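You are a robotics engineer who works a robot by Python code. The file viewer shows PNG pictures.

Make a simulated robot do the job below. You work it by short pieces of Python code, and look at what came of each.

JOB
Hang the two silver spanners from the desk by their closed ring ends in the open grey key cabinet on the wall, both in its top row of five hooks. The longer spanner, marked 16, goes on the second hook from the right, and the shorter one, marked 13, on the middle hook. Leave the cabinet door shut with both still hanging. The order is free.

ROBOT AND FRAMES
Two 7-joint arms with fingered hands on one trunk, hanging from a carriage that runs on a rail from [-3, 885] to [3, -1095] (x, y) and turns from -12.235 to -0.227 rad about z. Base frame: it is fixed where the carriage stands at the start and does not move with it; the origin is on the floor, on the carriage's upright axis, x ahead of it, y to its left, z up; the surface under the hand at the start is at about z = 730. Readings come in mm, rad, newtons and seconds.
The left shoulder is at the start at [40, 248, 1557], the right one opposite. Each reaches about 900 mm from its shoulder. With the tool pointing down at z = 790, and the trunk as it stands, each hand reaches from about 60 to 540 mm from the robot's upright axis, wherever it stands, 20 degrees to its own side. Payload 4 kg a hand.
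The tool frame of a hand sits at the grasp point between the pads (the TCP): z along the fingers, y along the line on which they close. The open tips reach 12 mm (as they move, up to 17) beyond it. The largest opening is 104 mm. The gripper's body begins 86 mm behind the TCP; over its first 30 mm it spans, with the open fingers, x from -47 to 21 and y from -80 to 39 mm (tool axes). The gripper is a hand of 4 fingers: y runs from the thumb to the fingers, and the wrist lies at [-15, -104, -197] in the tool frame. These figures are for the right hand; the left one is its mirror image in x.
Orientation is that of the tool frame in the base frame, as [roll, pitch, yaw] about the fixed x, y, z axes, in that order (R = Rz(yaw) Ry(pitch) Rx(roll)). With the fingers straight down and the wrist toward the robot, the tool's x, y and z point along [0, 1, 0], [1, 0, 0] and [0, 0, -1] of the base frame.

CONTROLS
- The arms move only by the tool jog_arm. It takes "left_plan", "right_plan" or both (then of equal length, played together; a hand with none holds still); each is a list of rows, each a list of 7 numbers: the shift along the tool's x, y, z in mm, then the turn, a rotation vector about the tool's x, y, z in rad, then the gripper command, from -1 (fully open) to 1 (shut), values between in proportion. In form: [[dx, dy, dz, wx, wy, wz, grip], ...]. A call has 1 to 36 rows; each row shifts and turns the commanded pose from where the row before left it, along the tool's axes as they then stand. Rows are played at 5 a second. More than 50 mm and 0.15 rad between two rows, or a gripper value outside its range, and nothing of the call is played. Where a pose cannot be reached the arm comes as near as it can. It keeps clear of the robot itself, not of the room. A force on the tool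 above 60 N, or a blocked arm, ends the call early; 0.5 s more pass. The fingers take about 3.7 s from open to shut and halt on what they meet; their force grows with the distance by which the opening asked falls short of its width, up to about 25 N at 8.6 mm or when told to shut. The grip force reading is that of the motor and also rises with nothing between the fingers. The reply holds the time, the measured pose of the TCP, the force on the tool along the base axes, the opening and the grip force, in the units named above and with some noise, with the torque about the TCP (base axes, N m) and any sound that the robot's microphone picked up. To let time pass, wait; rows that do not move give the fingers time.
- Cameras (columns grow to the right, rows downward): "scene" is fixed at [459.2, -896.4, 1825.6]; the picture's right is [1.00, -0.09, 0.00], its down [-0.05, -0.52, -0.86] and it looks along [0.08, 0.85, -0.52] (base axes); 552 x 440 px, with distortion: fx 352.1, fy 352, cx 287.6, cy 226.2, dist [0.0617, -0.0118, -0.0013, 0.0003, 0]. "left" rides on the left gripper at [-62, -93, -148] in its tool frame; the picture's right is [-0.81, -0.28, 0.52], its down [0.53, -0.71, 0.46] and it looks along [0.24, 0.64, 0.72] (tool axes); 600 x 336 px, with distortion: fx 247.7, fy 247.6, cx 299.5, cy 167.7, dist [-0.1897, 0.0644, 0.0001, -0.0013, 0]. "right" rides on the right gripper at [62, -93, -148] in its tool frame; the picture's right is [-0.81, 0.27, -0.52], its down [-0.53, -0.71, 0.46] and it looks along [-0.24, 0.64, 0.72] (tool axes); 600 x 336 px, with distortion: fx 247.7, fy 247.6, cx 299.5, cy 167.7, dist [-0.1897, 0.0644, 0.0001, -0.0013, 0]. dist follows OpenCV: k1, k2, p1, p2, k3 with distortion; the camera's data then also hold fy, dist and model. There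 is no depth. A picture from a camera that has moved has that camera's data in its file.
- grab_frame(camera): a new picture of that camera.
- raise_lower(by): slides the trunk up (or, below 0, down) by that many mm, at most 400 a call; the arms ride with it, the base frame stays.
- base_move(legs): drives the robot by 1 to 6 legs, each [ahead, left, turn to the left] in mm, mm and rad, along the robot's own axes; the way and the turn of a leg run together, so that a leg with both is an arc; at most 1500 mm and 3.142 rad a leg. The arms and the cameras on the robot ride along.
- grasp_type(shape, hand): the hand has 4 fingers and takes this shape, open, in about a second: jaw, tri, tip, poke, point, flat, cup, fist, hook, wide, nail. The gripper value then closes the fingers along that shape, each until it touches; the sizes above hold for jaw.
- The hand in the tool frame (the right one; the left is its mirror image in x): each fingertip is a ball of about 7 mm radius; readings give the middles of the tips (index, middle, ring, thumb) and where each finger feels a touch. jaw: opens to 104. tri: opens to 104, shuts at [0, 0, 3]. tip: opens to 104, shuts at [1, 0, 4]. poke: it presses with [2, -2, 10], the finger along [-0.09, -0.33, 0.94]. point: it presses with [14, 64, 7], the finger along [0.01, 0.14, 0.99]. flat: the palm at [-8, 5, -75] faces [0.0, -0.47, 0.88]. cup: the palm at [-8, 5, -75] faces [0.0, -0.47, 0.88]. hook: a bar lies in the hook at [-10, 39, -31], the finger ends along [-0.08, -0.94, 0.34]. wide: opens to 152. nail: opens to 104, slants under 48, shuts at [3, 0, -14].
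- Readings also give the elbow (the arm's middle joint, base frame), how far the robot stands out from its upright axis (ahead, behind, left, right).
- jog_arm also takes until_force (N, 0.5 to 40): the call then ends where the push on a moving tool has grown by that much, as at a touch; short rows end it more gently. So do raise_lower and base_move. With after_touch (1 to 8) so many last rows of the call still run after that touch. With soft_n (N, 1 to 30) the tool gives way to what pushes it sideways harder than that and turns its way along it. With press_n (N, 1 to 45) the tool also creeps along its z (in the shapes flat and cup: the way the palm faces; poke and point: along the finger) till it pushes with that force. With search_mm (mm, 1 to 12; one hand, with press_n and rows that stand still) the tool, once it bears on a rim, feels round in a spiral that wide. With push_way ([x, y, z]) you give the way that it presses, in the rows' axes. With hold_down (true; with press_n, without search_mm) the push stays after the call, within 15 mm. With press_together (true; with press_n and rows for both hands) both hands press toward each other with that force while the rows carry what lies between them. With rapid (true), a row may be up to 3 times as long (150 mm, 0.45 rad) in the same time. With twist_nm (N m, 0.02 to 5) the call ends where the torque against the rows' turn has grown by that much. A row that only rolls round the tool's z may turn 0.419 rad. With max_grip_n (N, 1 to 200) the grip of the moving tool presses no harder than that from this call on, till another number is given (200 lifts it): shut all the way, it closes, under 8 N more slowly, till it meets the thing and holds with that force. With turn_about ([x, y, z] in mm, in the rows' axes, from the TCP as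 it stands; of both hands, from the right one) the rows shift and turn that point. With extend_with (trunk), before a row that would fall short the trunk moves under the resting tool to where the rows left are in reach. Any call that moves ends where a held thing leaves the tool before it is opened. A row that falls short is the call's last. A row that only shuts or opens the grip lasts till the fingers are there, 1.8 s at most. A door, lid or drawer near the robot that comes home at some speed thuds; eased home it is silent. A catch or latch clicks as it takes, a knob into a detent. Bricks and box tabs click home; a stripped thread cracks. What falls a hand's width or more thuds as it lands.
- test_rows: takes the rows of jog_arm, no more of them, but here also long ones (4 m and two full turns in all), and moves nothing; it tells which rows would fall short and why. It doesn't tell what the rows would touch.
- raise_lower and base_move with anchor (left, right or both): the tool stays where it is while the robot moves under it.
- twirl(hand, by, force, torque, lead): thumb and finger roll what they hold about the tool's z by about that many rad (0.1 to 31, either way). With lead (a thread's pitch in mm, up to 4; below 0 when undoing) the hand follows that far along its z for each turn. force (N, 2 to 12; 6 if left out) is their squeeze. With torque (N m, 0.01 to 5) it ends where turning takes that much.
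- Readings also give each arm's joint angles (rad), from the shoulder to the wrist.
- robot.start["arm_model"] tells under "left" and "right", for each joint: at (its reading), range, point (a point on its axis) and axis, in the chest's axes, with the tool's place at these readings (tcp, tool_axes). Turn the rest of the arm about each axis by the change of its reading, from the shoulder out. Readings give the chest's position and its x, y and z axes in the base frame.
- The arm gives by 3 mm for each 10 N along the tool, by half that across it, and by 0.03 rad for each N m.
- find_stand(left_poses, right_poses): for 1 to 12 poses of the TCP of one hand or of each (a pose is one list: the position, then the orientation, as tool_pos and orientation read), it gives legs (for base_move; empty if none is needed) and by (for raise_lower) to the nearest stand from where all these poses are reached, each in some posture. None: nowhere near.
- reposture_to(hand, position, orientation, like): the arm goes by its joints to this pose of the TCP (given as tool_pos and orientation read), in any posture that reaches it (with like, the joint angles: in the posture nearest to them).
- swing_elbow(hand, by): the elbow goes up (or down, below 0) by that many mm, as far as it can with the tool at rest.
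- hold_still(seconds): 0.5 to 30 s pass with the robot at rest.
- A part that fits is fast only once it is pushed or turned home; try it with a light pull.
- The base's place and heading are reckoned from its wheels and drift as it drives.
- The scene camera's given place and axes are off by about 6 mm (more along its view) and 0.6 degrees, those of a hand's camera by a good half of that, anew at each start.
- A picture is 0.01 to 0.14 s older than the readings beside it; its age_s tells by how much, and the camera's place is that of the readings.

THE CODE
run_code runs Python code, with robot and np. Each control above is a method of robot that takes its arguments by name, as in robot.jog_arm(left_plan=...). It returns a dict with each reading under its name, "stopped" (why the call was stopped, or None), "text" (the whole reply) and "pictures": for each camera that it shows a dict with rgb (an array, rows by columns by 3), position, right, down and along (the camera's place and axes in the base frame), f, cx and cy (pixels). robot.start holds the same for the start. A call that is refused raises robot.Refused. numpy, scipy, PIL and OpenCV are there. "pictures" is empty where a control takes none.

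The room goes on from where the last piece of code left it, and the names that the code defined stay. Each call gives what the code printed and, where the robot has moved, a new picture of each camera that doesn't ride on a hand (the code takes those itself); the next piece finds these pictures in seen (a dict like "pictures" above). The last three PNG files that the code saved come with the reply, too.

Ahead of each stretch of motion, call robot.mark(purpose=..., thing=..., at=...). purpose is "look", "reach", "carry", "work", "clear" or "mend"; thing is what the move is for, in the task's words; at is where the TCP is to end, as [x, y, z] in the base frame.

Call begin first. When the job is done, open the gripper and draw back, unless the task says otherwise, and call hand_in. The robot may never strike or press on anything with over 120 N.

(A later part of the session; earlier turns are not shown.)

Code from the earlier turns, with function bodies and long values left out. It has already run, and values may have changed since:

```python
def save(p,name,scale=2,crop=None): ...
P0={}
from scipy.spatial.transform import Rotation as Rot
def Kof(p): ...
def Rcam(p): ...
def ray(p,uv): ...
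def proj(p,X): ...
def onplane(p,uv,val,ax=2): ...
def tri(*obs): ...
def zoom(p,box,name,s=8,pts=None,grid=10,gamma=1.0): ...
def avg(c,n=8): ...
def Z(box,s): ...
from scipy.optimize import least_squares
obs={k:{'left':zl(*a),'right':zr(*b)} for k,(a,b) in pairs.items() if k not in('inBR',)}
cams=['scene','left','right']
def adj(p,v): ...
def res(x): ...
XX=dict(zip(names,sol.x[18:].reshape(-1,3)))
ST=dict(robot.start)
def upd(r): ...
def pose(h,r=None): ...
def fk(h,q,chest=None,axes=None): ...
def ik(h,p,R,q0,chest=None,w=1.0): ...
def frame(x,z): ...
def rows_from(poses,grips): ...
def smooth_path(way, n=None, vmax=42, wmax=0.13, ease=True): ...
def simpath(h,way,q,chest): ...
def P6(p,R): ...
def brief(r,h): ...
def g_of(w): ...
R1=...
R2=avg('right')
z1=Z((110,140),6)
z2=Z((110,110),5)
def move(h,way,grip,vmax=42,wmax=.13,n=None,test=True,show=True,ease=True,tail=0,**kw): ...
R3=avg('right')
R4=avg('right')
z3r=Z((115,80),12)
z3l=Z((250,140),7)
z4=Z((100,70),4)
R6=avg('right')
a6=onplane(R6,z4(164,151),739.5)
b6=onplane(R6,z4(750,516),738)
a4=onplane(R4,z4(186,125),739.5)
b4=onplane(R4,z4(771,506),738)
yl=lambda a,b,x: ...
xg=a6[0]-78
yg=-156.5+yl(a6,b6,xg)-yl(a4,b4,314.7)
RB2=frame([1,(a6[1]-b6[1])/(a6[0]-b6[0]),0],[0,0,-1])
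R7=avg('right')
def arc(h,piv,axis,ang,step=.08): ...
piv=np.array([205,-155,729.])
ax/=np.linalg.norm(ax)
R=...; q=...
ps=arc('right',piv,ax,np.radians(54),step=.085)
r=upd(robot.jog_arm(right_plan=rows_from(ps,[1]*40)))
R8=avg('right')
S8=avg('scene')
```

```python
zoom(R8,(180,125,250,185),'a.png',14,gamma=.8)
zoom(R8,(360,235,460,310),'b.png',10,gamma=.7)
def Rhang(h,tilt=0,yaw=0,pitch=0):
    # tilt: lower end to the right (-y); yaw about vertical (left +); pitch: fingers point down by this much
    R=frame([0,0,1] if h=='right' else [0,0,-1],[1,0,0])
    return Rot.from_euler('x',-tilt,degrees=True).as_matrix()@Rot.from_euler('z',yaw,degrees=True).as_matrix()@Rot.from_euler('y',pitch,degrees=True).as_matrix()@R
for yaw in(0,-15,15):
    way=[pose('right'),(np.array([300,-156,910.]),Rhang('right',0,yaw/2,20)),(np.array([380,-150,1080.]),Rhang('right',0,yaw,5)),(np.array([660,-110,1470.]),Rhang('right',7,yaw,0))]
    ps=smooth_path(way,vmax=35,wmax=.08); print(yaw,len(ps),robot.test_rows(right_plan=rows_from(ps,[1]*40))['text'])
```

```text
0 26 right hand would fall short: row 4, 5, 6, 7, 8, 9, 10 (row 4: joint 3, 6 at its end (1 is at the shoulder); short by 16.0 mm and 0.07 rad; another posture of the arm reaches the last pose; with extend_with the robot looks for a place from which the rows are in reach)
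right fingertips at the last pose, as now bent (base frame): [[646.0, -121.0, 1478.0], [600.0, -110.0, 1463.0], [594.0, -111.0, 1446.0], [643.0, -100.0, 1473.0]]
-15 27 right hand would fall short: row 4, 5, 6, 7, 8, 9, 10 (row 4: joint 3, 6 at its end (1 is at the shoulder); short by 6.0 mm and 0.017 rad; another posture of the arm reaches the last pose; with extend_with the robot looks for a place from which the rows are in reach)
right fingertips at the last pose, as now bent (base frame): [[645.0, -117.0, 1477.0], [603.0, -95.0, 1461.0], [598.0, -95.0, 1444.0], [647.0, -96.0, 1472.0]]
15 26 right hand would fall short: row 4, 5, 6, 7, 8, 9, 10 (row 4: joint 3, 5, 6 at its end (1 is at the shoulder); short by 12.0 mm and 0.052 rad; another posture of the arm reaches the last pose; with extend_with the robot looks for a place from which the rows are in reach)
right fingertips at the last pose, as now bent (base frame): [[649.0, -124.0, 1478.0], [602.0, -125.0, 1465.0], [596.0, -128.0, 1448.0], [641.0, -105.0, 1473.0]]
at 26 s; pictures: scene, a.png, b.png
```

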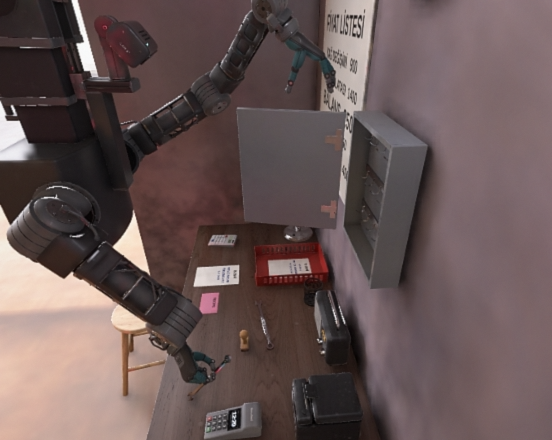

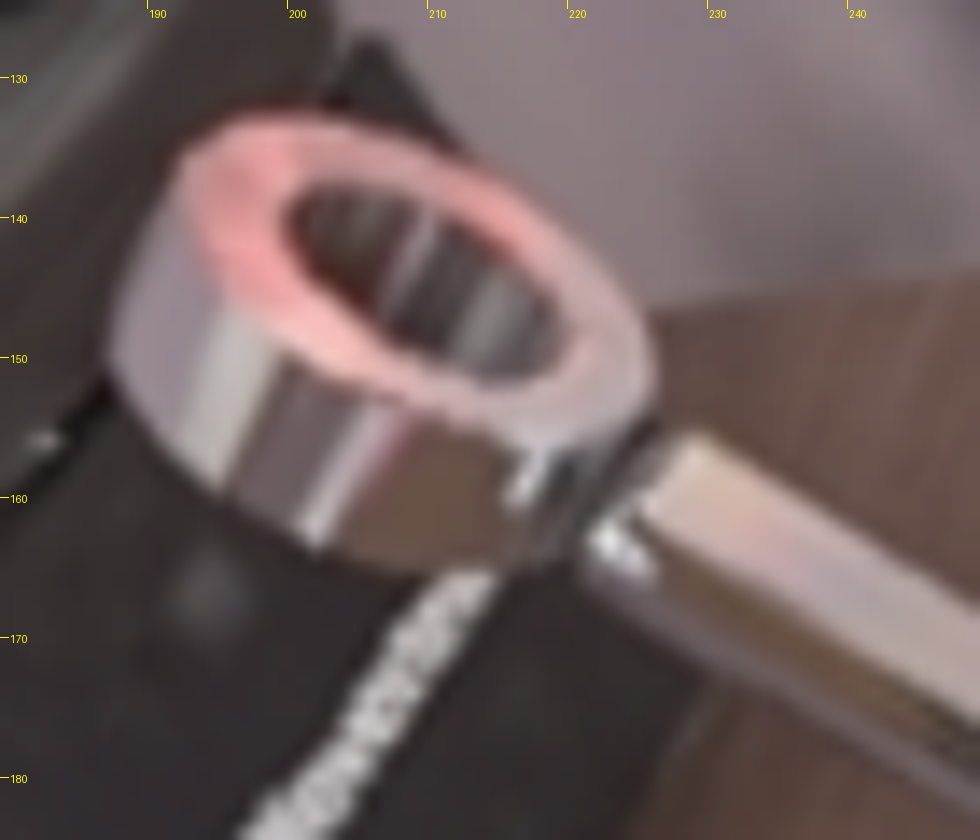

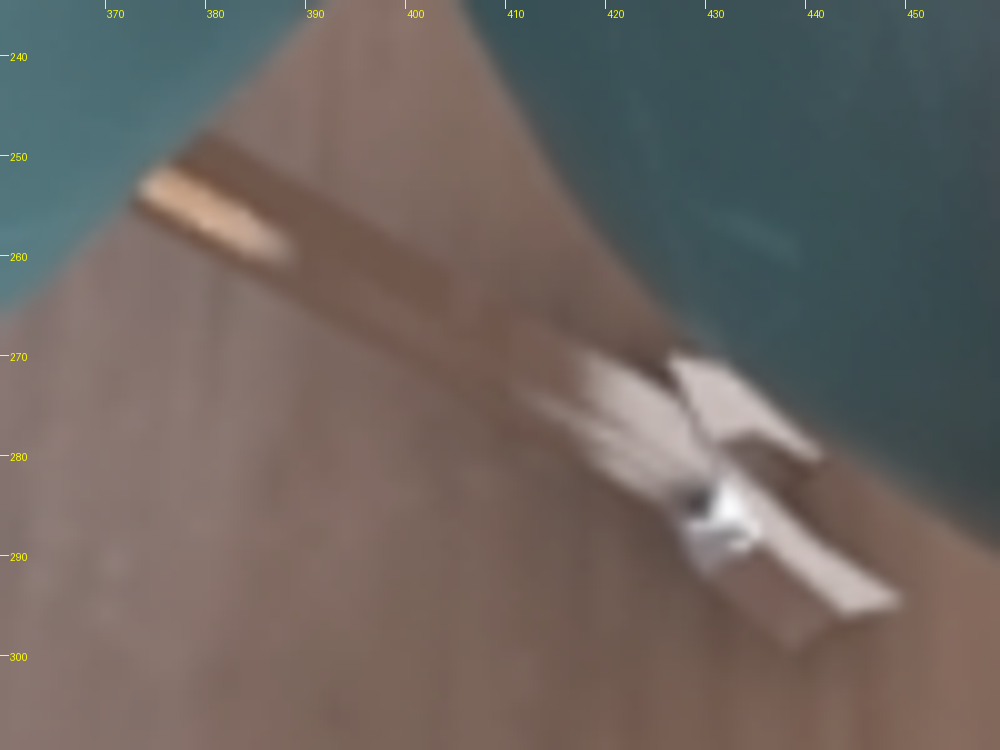

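```python
def tool_cam(p):
    t,R=p['pose']; q=dict(p); q['position']=R.T@(p['position']-t)
    for k in['right','down','along']: q[k]=R.T@p[k]
    return q
def fit_ring(p,outer,inner,back,c0,ro=12.2,ri=6.9,th=7.5,n0=(0,0)):
    T=tool_cam(p); a=np.linspace(0,2*np.pi,720)
    def circ(x,r,dz):
        Q=Rot.from_rotvec([x[3],x[4],0]).as_matrix(); return proj(T,x[:3]+np.c_[r*np.cos(a),r*np.sin(a),0*a+dz]@Q.T)
    def f(x):
        out=[]
        for pts,r,dz in[(outer,ro,0),(inner,ri,0),(back,ro,th)]:
            if len(pts):
                c=circ(x,r,dz)
                for u in pts:
                    i=np.argmin(np.linalg.norm(c[:-1]-u,axis=1)); tt=c[i+1]-c[i]; tt/=np.linalg.norm(tt); d=u-c[i]; out.append(tt[0]*d[1]-tt[1]*d[0])
        return np.array(out)
    s=least_squares(f,np.r_[c0,n0]); return s.x[:3],np.degrees(s.x[3:]),np.abs(s.fun).mean()
z8=Z((180,125),14)
print(fit_ring(R8,[z8(*u) for u in[(180,160),(235,115),(310,113),(440,150),(540,215),(630,300),(655,380),(620,435),(530,447),(400,410),(290,350),(210,280)]],[z8(*u) for u in[(280,225),(320,180),(420,197),(510,260),(563,335),(520,383),(420,358),(335,298)]],[z8(*u) for u in[(112,360),(160,440),(222,495),(320,550),(420,575)]],[80,-2,-13],n0=(.4,0)))
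q0=np.array(ST['right_joint angles'])
for pos in [(300,-156,900),(350,-140,920),(400,-120,960),(450,-110,1040),(500,-110,1150),(350,-60,920),(350,-220,920),(400,-60,960),(400,-200,960)]:
    o=[]
    for yaw in(-30,-15,0,15):
        q=q0;best=None
        for pit in range(40,-1,-5):
            q,e=ik('right',np.array(pos,float),Rhang('right',0,yaw,pit),q)
            if e<.5: best=pit
            else: break
        o.append(best)
    print(pos,o)
```

```text
(array([ 80.305,   0.012, -12.75 ]), array([26.83, -0.39]), np.float64(0.2651840132046115))
(300, -156, 900) [20, 25, 30, None]
(350, -140, 920) [20, 20, 25, 40]
(400, -120, 960) [15, 20, 20, 30]
(450, -110, 1040) [15, 15, 15, 15]
(500, -110, 1150) [10, 10, 10, 10]
(350, -60, 920) [20, 20, 25, 25]
(350, -220, 920) [15, 20, 25, None]
(400, -60, 960) [20, 20, 20, 20]
(400, -200, 960) [15, 20, 20, None]
at 26 s; pictures: none, as the robot has not moved
```

```python
r=move('right',[([285,-156,872],Rhang('right',0,-8,29)),([295,-156,905],Rhang('right',0,-15,26))],1,n=10)
R9=avg('right'); R9['pose']=pose('right'); save(R9,'a.png',2); zoom(R9,(250,140,360,280),'b.png',7,gamma=.7)
S9=avg('scene'); zoom(S9,(140,280,300,430),'c.png',6,gamma=.7)
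```

```text
t 28.4 stop None | right [296.3, -156.8, 906.2] [-3.14, -1.115, -0.264] F [1.1, 0.1, -1.1] T [-0.01, -0.05, 0.03] w 5.7 gf 7.3
  tips [[4.6, 9.1, -12.8], [-8.3, -3.1, -60.6], [-24.5, -4.6, -64.9], [2.2, -13.2, -14.3]] q [0.911, -0.084, -2.555, 1.452, -2.335, 2.009, 1.34] elb [279.6, -204.8, 1240.8] chest [0.5, 0.7, 1457.3]
  extra {'right_touch': [[1.3, 4.0, -7.9], None, None, [1.9, -8.4, -11.9]], "right joints allow a turn about the tool's z of": [1.571, 0.0]}
at 28 s; pictures: scene, a.png, b.png, c.png
```

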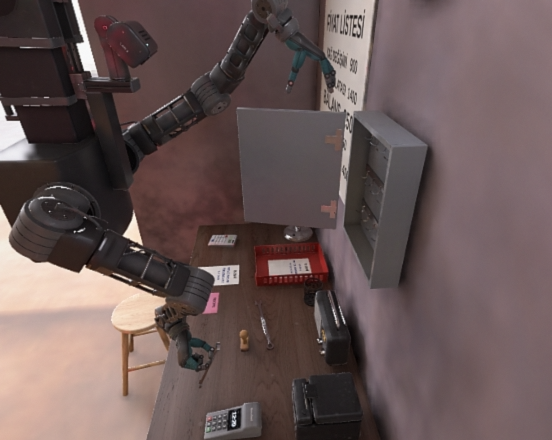

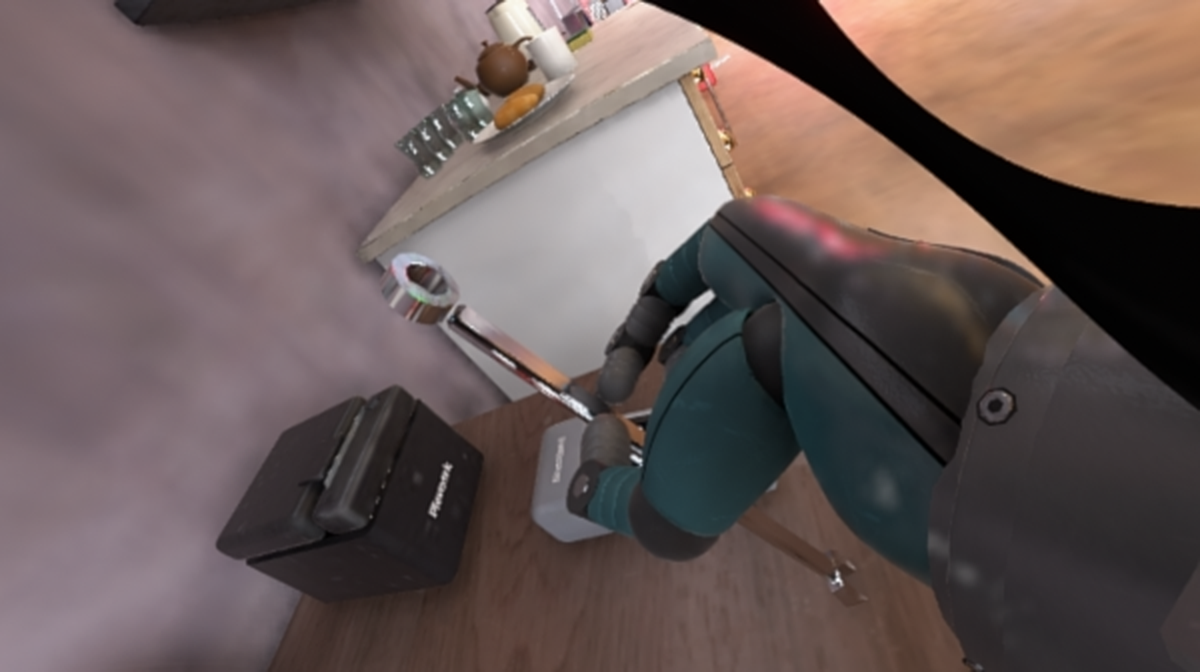

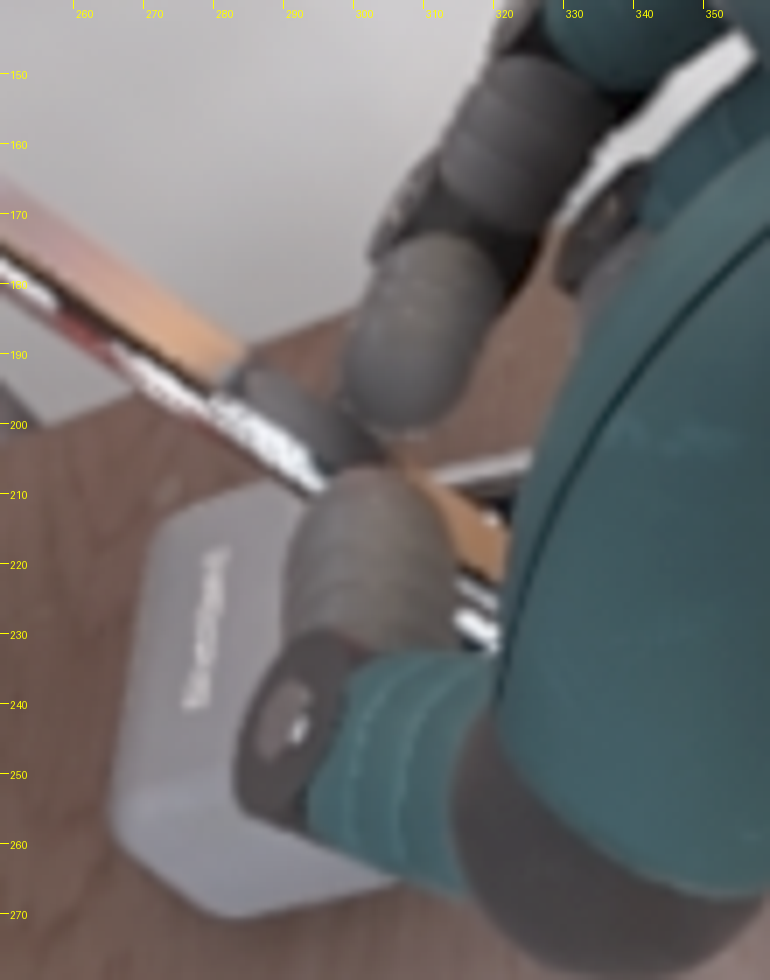

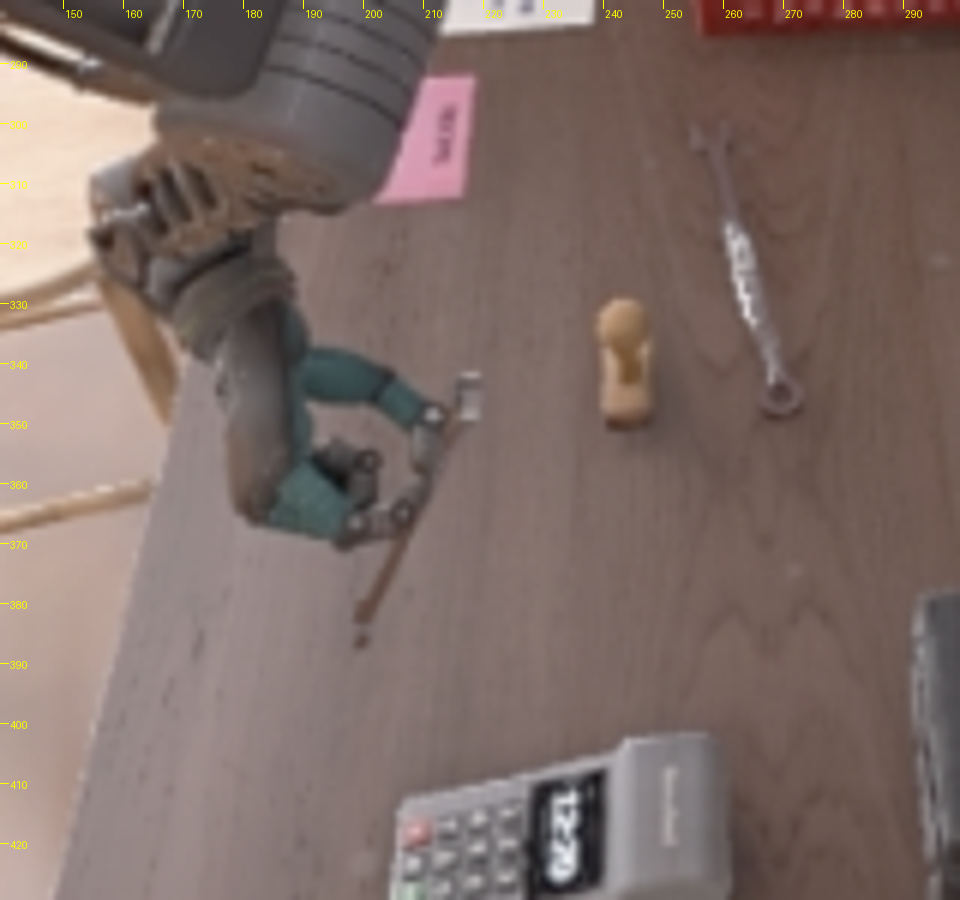

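```python
r=move('right',[([385,-150,1020],Rhang('right',0,-13,22)),([510,-128,1220],Rhang('right',3,-7,14)),([660,-112,1468],Rhang('right',7,0,6))],1,vmax=36,wmax=.08)
R10=avg('right'); R10['pose']=pose('right'); save(R10,'a.png',2)
L10=avg('left'); L10['pose']=pose('left'); save(L10,'b.png',2)
S10=avg('scene'); zoom(S10,(230,90,440,300),'c.png',5,gamma=.7)
```

```text
t 32.9 stop None | right [657.9, -113.3, 1468.2] [2.256, -1.416, 0.873] F [-0.3, -0.7, -1.3] T [-0.02, -0.01, -0.02] w 5.5 gf 6.7
  tips [[4.9, 8.1, -13.3], [-8.3, -3.1, -60.6], [-24.5, -4.6, -64.9], [2.2, -13.2, -14.3]] q [2.222, 0.147, -2.292, 1.733, -2.347, 1.752, 0.438] elb [311.5, -274.5, 1638.3] chest [0.5, 0.7, 1457.4]
  extra {'right_touch': [[1.7, 3.1, -7.1], None, None, [3.0, -8.5, -12.6]], "right joints allow a turn about the tool's z of": [4.363, -0.873]}
at 33 s; pictures: scene, a.png, b.png, c.png
```

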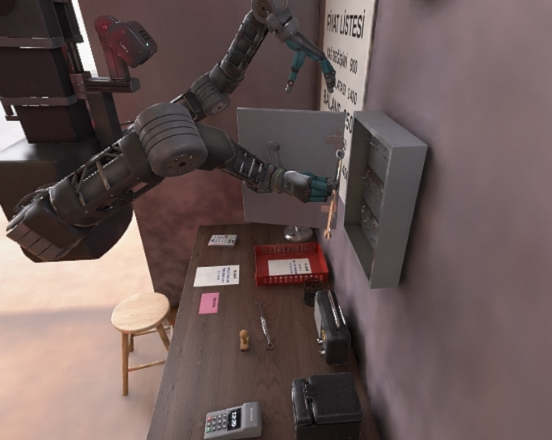

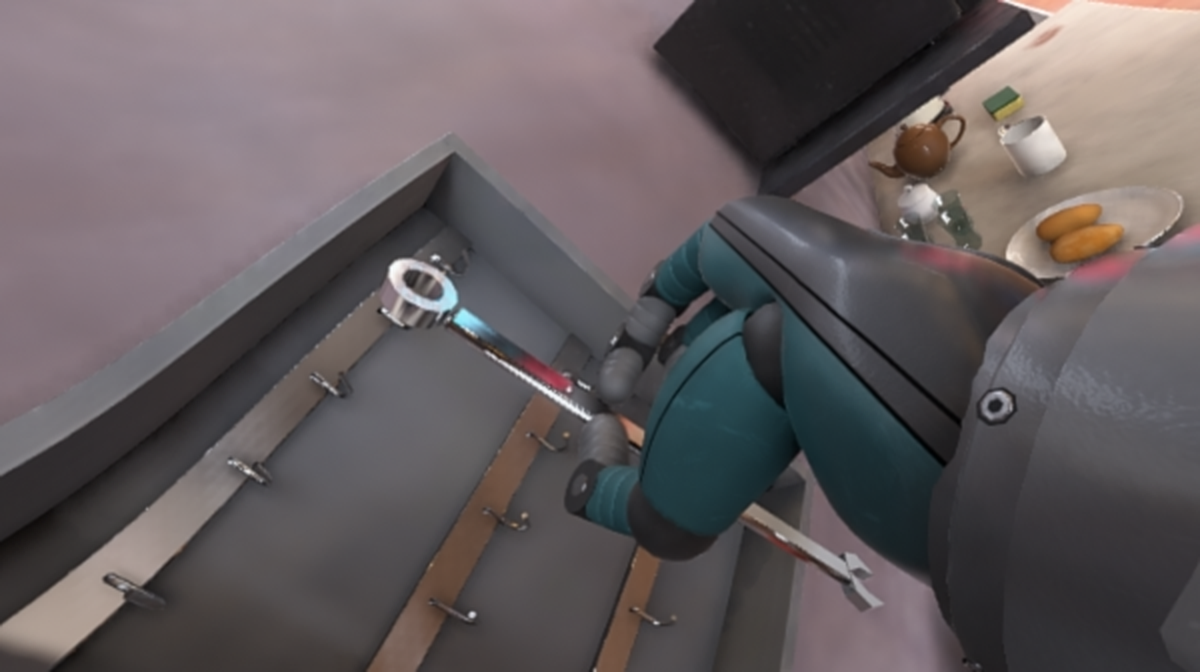

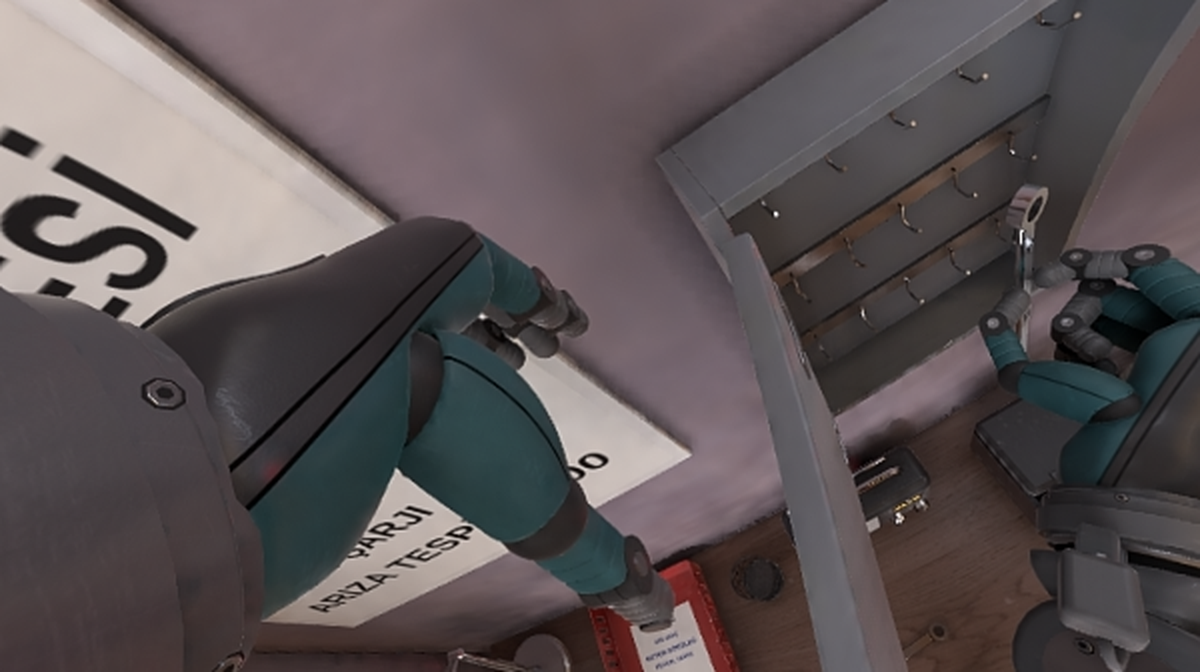

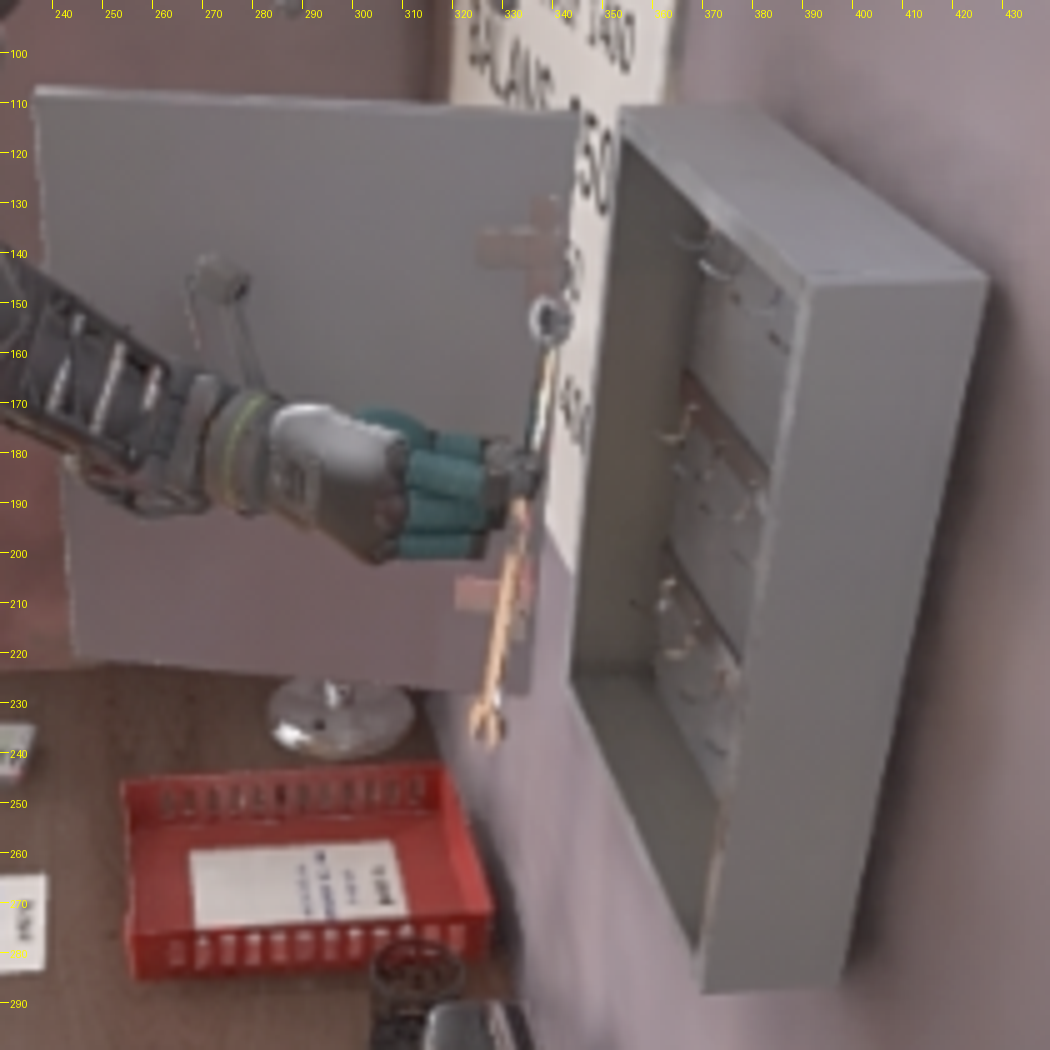

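```python
zoom(R10,(100,115,250,255),'a.png',9,gamma=.7)
zoom(L10,(430,20,550,200),'b.png',7,gamma=.7)
zoom(R10,(200,190,460,330),'c.png',5,gamma=.7)
```

```text
at 33 s; pictures: a.png, b.png, c.png
```

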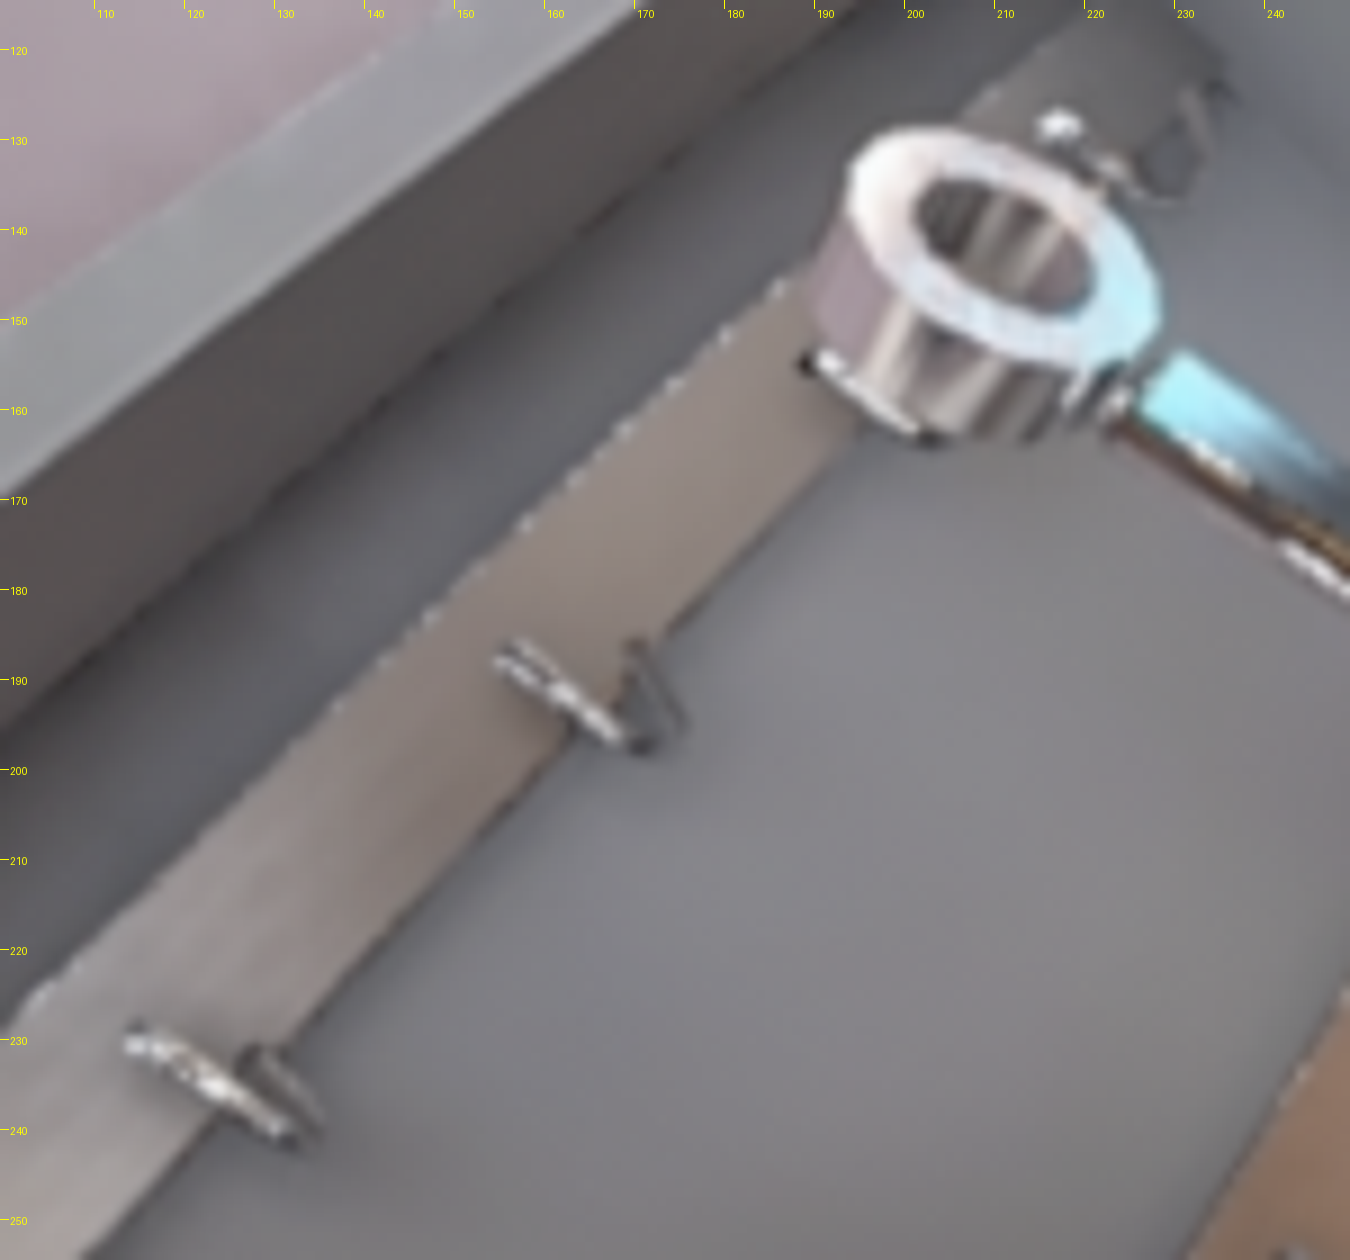

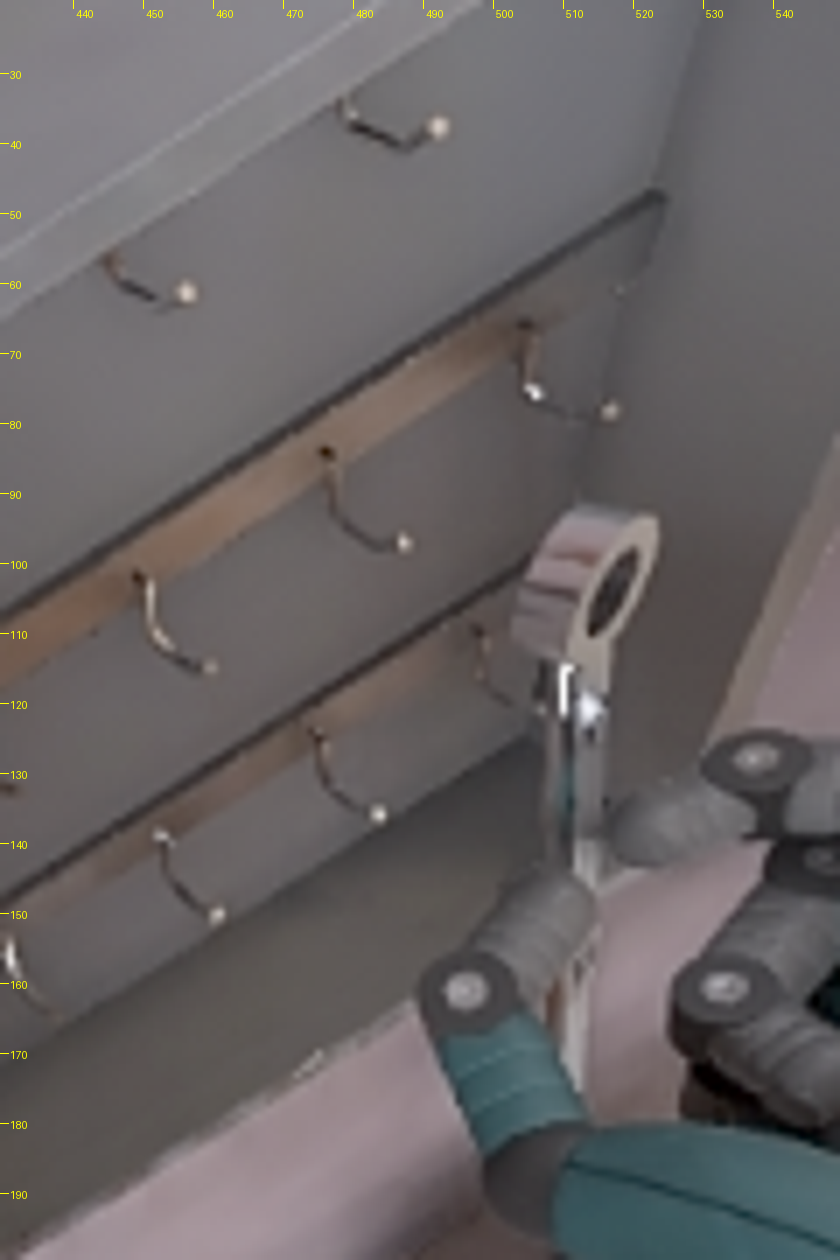

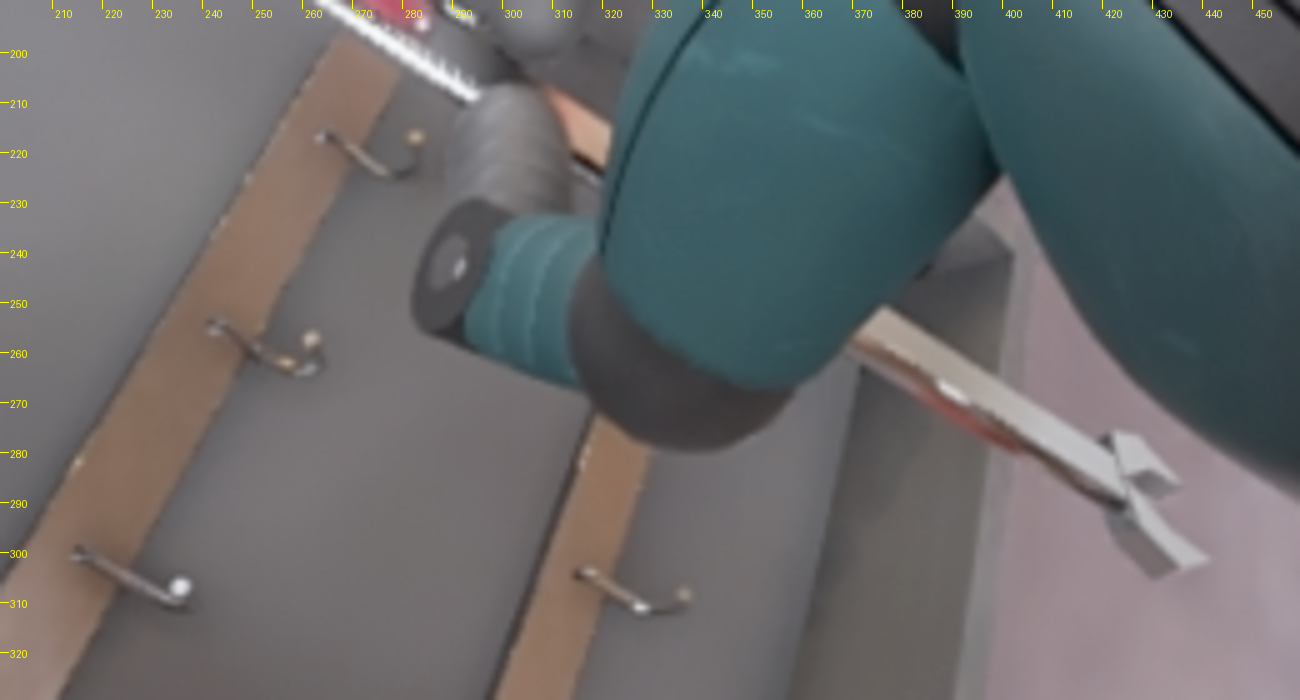

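```python
za=Z((100,115),9);zb=Z((430,20),7);zc=Z((200,190),5);zS=Z((230,90),5)
P0['left']['pose']=pose('left',robot.start);P0['right']['pose']=pose('right',robot.start)
PIC={'scene':('scene',P0['scene']),'left':('left',P0['left']),'right':('right',P0['right']),'R1':('right',R1),'R2':('right',R2),'R3':('right',R3),'R10':('right',R10),'L10':('left',L10)}
O={k:dict(v) for k,v in obs.items()}
def add(n,**kw): O.setdefault(n,{}).update(kw)
add('t3',R10=za(636,652),L10=zb(187,292)); O['t3'].pop('left')
add('t2',R10=za(262,1060)); add('t5',R10=za(1190,100)); add('t4',L10=zb(438,126))
add('m2',R10=zc(180,587));add('m3',R10=zc(312,339),L10=zb(210,666));add('m4',R10=zc(416,137),L10=zb(404,542));add('b3',L10=zb(217,914));add('b4',L10=zb(378,814))
for k in('m3','m4','b4'): O[k].pop('left')
add('mroot2',R10=zc(79,554));add('mroot3',R10=zc(215,327),L10=zb(139,577));add('mroot4',R10=zc(323,136),L10=zb(326,453))
add('TRf',R10=(450/2-.5,132/2-.5))
add('ringB',R1=z1(150.5,332),R2=z2(118,213),R3=z3r(369,286))
add('lab1',R1=z1(593,568),R2=z2(615,497),R3=z3l(210,304));add('lab3',R1=z1(688,622),R2=z2(723,557),R3=z3l(392,416))
add('ring10',R10=za(1005,246),L10=zb(614,591),scene=zS(548,321))
add('thumb10',R10=zc(510,135),L10=zb(555,912));add('index10',R10=(309.5,191.5),L10=zb(645,830))
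FIX={}
tp,tR=R10['pose']; FIX['thumb10']=(tp+tR@[2.5,-12.6,-14.7],1.0); FIX['index10']=(tp+tR@[4.7,8.6,-13.1],1.0)
def cor(kind,p,v,dp=np.zeros(6)):
    if kind=='scene': return adj(p,v)
    t,R=p['pose']; return adj(p,np.r_[R@v[:3],R@v[3:]]+dp)
def BA():
    global MC,XX,CP
    names=list(O); pk=[k for k in PIC if k!='scene']; nb=18+6*len(pk)
    X0=np.array([tri(*[(PIC[c][1],uv) for c,uv in O[n].items()])[0] for n in names])
    def unpack(x):
        M=dict(zip(cams,x[:18].reshape(3,6))); D=dict(zip(pk,x[18:nb].reshape(-1,6)))
        return M,{k:cor(kd,p,M[kd],D.get(k,np.zeros(6))) for k,(kd,p) in PIC.items()},dict(zip(names,x[nb:].reshape(-1,3)))
    by={c:[n for n in names if c in O[n]] for c in PIC}
    def res(x):
        M,C,X=unpack(x); r=[]
        for c,ns in by.items(): r+=list(((proj(C[c],[X[n] for n in ns])-[O[n][c] for n in ns])/.5).ravel())
        r+=list(x[0:3]/4)+list(x[3:6]/0.007)+list(x[6:9]/2.5)+list(x[9:12]/0.004)+list(x[12:15]/2.5)+list(x[15:18]/0.004)
        r+=list((x[18:nb].reshape(-1,6)/np.array([[PIC[k][1].get('sig',.5)]*3+[.002]*3 for k in pk])).ravel())
        zt=np.array([X[n][2] for n in['TRf','TRb','TLf','TLb']]); r+=list((zt-zt.mean())/0.5)+list((X['TRf']-X['BRf'])[:2]/0.5)
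        for row in('t','m'):
            zt=np.array([X[row+i][2] for i in'2345']); r+=list((zt-zt.mean())/0.3)
        for i in'2345': r+=list((X['t'+i]-X['m'+i])[:2]/.3)
        r+=[(X['ringB'][2]-736.7)/1]
        for n,(v,s) in FIX.items(): r+=list((X[n]-v)/s)
        return np.array(r)
    s=least_squares(res,np.r_[np.zeros(nb),X0.ravel()],loss='soft_l1',x_scale='jac')
    MC,CP,XX=unpack(s.x); print('cost',s.cost,MC)
BA()
for n in XX: print(n,XX[n],{c:round(float(np.linalg.norm(proj(CP[c],XX[n])[0]-uv)),1) for c,uv in O[n].items()})
print('raw',tri((R10,O['t3']['R10']),(L10,O['t3']['L10'])),tri((R10,O['ring10']['R10']),(L10,O['ring10']['L10'])))
print('ring in tool',tR.T@(XX['ring10']-tp))
print(fit_ring(CP['R10'],[za(*u) for u in[(848,185),(880,135),(935,127),(1020,147),(1110,205),(1158,290),(1150,340),(1060,368),(950,325),(870,255)]],[za(*u) for u in[(915,210),(960,180),(1040,205),(1095,275),(1050,312),(960,280)]],[za(*u) for u in[(808,300),(860,380),(980,435)]],[80,-2,-13],n0=(.4,0)))
print('jaw throat',tri((CP['R10'],zc(1133,492)),(CP['scene'],zS(487,722))))
```

```text
cost 34.204535540396535 {'scene': array([ 0.656, -8.886,  2.702,  0.009, -0.002,  0.008]), 'left': array([-0.653,  3.075,  0.366,  0.001, -0.001, -0.003]), 'right': array([-1.859, -0.352,  2.13 ,  0.001,  0.001,  0.008])}
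t2 [ 745.12   -50.019 1554.4  ] {'left': 0.4, 'right': 0.7, 'R10': 0.6}
t3 [ 744.766 -102.632 1554.55 ] {'right': 0.2, 'R10': 0.1, 'L10': 0.0}
t4 [ 745.068 -155.558 1554.557] {'left': 0.1, 'right': 0.1, 'L10': 0.1}
t5 [ 745.096 -208.537 1554.441] {'left': 0.3, 'right': 0.1, 'R10': 0.7}
m2 [ 745.262  -49.971 1443.96 ] {'left': 1.1, 'right': 1.4, 'R10': 0.2}
m3 [ 744.721 -102.642 1443.941] {'right': 0.4, 'R10': 0.1, 'L10': 0.2}
m4 [ 745.001 -155.574 1443.985] {'right': 0.4, 'R10': 0.2, 'L10': 0.1}
m5 [ 745.083 -208.486 1443.954] {'left': 0.0, 'right': 0.3}
b3 [ 745.094 -102.844 1332.446] {'left': 0.0, 'right': 0.2, 'L10': 0.2}
b4 [ 744.233 -154.98  1334.383] {'right': 0.2, 'L10': 0.1}
mroot1 [ 769.077    2.922 1456.063] {'left': 0.2, 'right': 0.2}
mroot2 [ 768.74   -49.401 1456.087] {'left': 0.4, 'right': 0.2, 'R10': 0.3}
mroot3 [ 769.048 -102.163 1455.069] {'left': 0.1, 'right': 0.1, 'R10': 0.1, 'L10': 0.2}
mroot4 [ 769.37  -155.246 1455.394] {'left': 0.1, 'right': 0.1, 'R10': 0.1, 'L10': 0.1}
mroot5 [ 768.813 -208.775 1456.096] {'left': 0.2, 'right': 0.2}
TRf [ 721.599 -252.301 1609.903] {'scene': 0.5, 'right': 0.1, 'R10': 0.4}
TRb [ 790.393 -253.565 1610.088] {'scene': 0.6, 'right': 0.2}
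BRf [ 721.665 -252.492 1250.725] {'scene': 0.1, 'right': 0.5}
TLf [ 720.618   48.114 1609.889] {'scene': 0.5, 'left': 0.2}
TLb [ 792.23    48.017 1609.382] {'scene': 1.0, 'left': 0.4}
ringA [475.287  35.223 738.375] {'scene': 0.3, 'left': 0.2, 'right': 0.3}
ringB [ 435.378 -158.612  737.645] {'scene': 0.1, 'left': 0.0, 'right': 0.3, 'R1': 0.3, 'R2': 0.1, 'R3': 0.2}
spot [477.27 -86.54 729.22] {'scene': 0.1, 'left': 0.1, 'right': 0.2}
doorBH [ 693.746   30.679 1254.819] {'scene': 0.0, 'right': 0.0}
hdot [ 679.691   36.999 1308.947] {'scene': 2.5, 'right': 0.5}
lab1 [ 335.69  -160.546  739.163] {'R1': 0.7, 'R2': 0.3, 'R3': 0.4}
lab3 [ 313.098 -161.14   738.042] {'R1': 0.3, 'R2': 0.2, 'R3': 0.0}
ring10 [ 653.061 -105.444 1546.911] {'R10': 0.2, 'L10': 0.3, 'scene': 0.1}
thumb10 [ 643.459  -99.652 1472.095] {'R10': 0.3, 'L10': 0.5}
index10 [ 645.152 -121.608 1474.218] {'R10': 0.6, 'L10': 1.9}
raw (array([ 739.728, -101.093, 1556.8  ]), array([0.047, 0.047])) (array([ 648.48 , -103.444, 1549.318]), array([0.191, 0.191]))
ring in tool [ 78.219   1.629 -12.64 ]
(array([ 78.257,   2.266, -11.953]), array([20.405,  1.709]), np.float64(0.19080893880655903))
jaw throat (array([ 635.263, -118.822, 1331.126]), array([0.729, 0.729]))
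at 33 s; pictures: none, as the robot has not moved
```

```python
def ring_mid(F,ang,th=7.5): return np.array(F)+Rot.from_rotvec(np.radians([ang[0],ang[1],0])).apply([0,0,th/2])
MB=ring_mid([78.2,1.8,-12.5],(21,1.7)); print(MB)
Rh=Rhang('right',11.5,0,6)
HB=XX['t3'].copy()
at=lambda M,R,loc:(np.array(M,float)-R@loc,R)
r=move('right',[at(HB+[-13,0,-.5],Rh,MB)],1,vmax=18)
def shots(tag):
    out={}
    for c in('right','left'):
        p=avg(c); p['pose']=pose(c); out[c]=cor(c,p,MC[c]); out[c+'_raw']=p
    out['scene']=cor('scene',avg('scene'),MC['scene']); SH[tag]=out; return out
SH={}
s=shots(11); p,R=pose('right'); print('M',p+R@MB)
F=p+R@np.array([78.2,1.8,-12.5])
zoom(s['right'],(160,110,280,210),'a.png',10,gamma=.7,pts=proj(s['right'],[HB,F]))
zoom(s['left'],(420,20,520,130),'b.png',10,gamma=.7,pts=proj(s['left'],[HB,F]))
save(s['left'],'c.png',2)
```

```text
[78.309  0.456 -9.001]
t 34.7 stop None | right [731.2, -117.4, 1478.8] [2.054, -1.342, 1.081] F [-1.0, 0.8, -1.2] T [-0.02, 0.03, 0.04] w 5.8 gf 7.1
  tips [[4.4, 7.7, -13.9], [-8.3, -3.1, -60.6], [-24.5, -4.6, -64.9], [3.9, -12.6, -15.3]] q [2.082, 0.14, -2.253, 1.454, -2.506, 1.639, 0.223] elb [333.7, -269.1, 1601.0] chest [0.4, 0.7, 1457.3]
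  extra {'right_touch': [[0.8, 3.6, -8.2], None, None, [3.2, -7.7, -12.9]], "right joints allow a turn about the tool's z of": [4.712, -0.698]}
M [ 730.608 -102.019 1556.108]
at 35 s; pictures: scene, a.png, b.png, c.png
```

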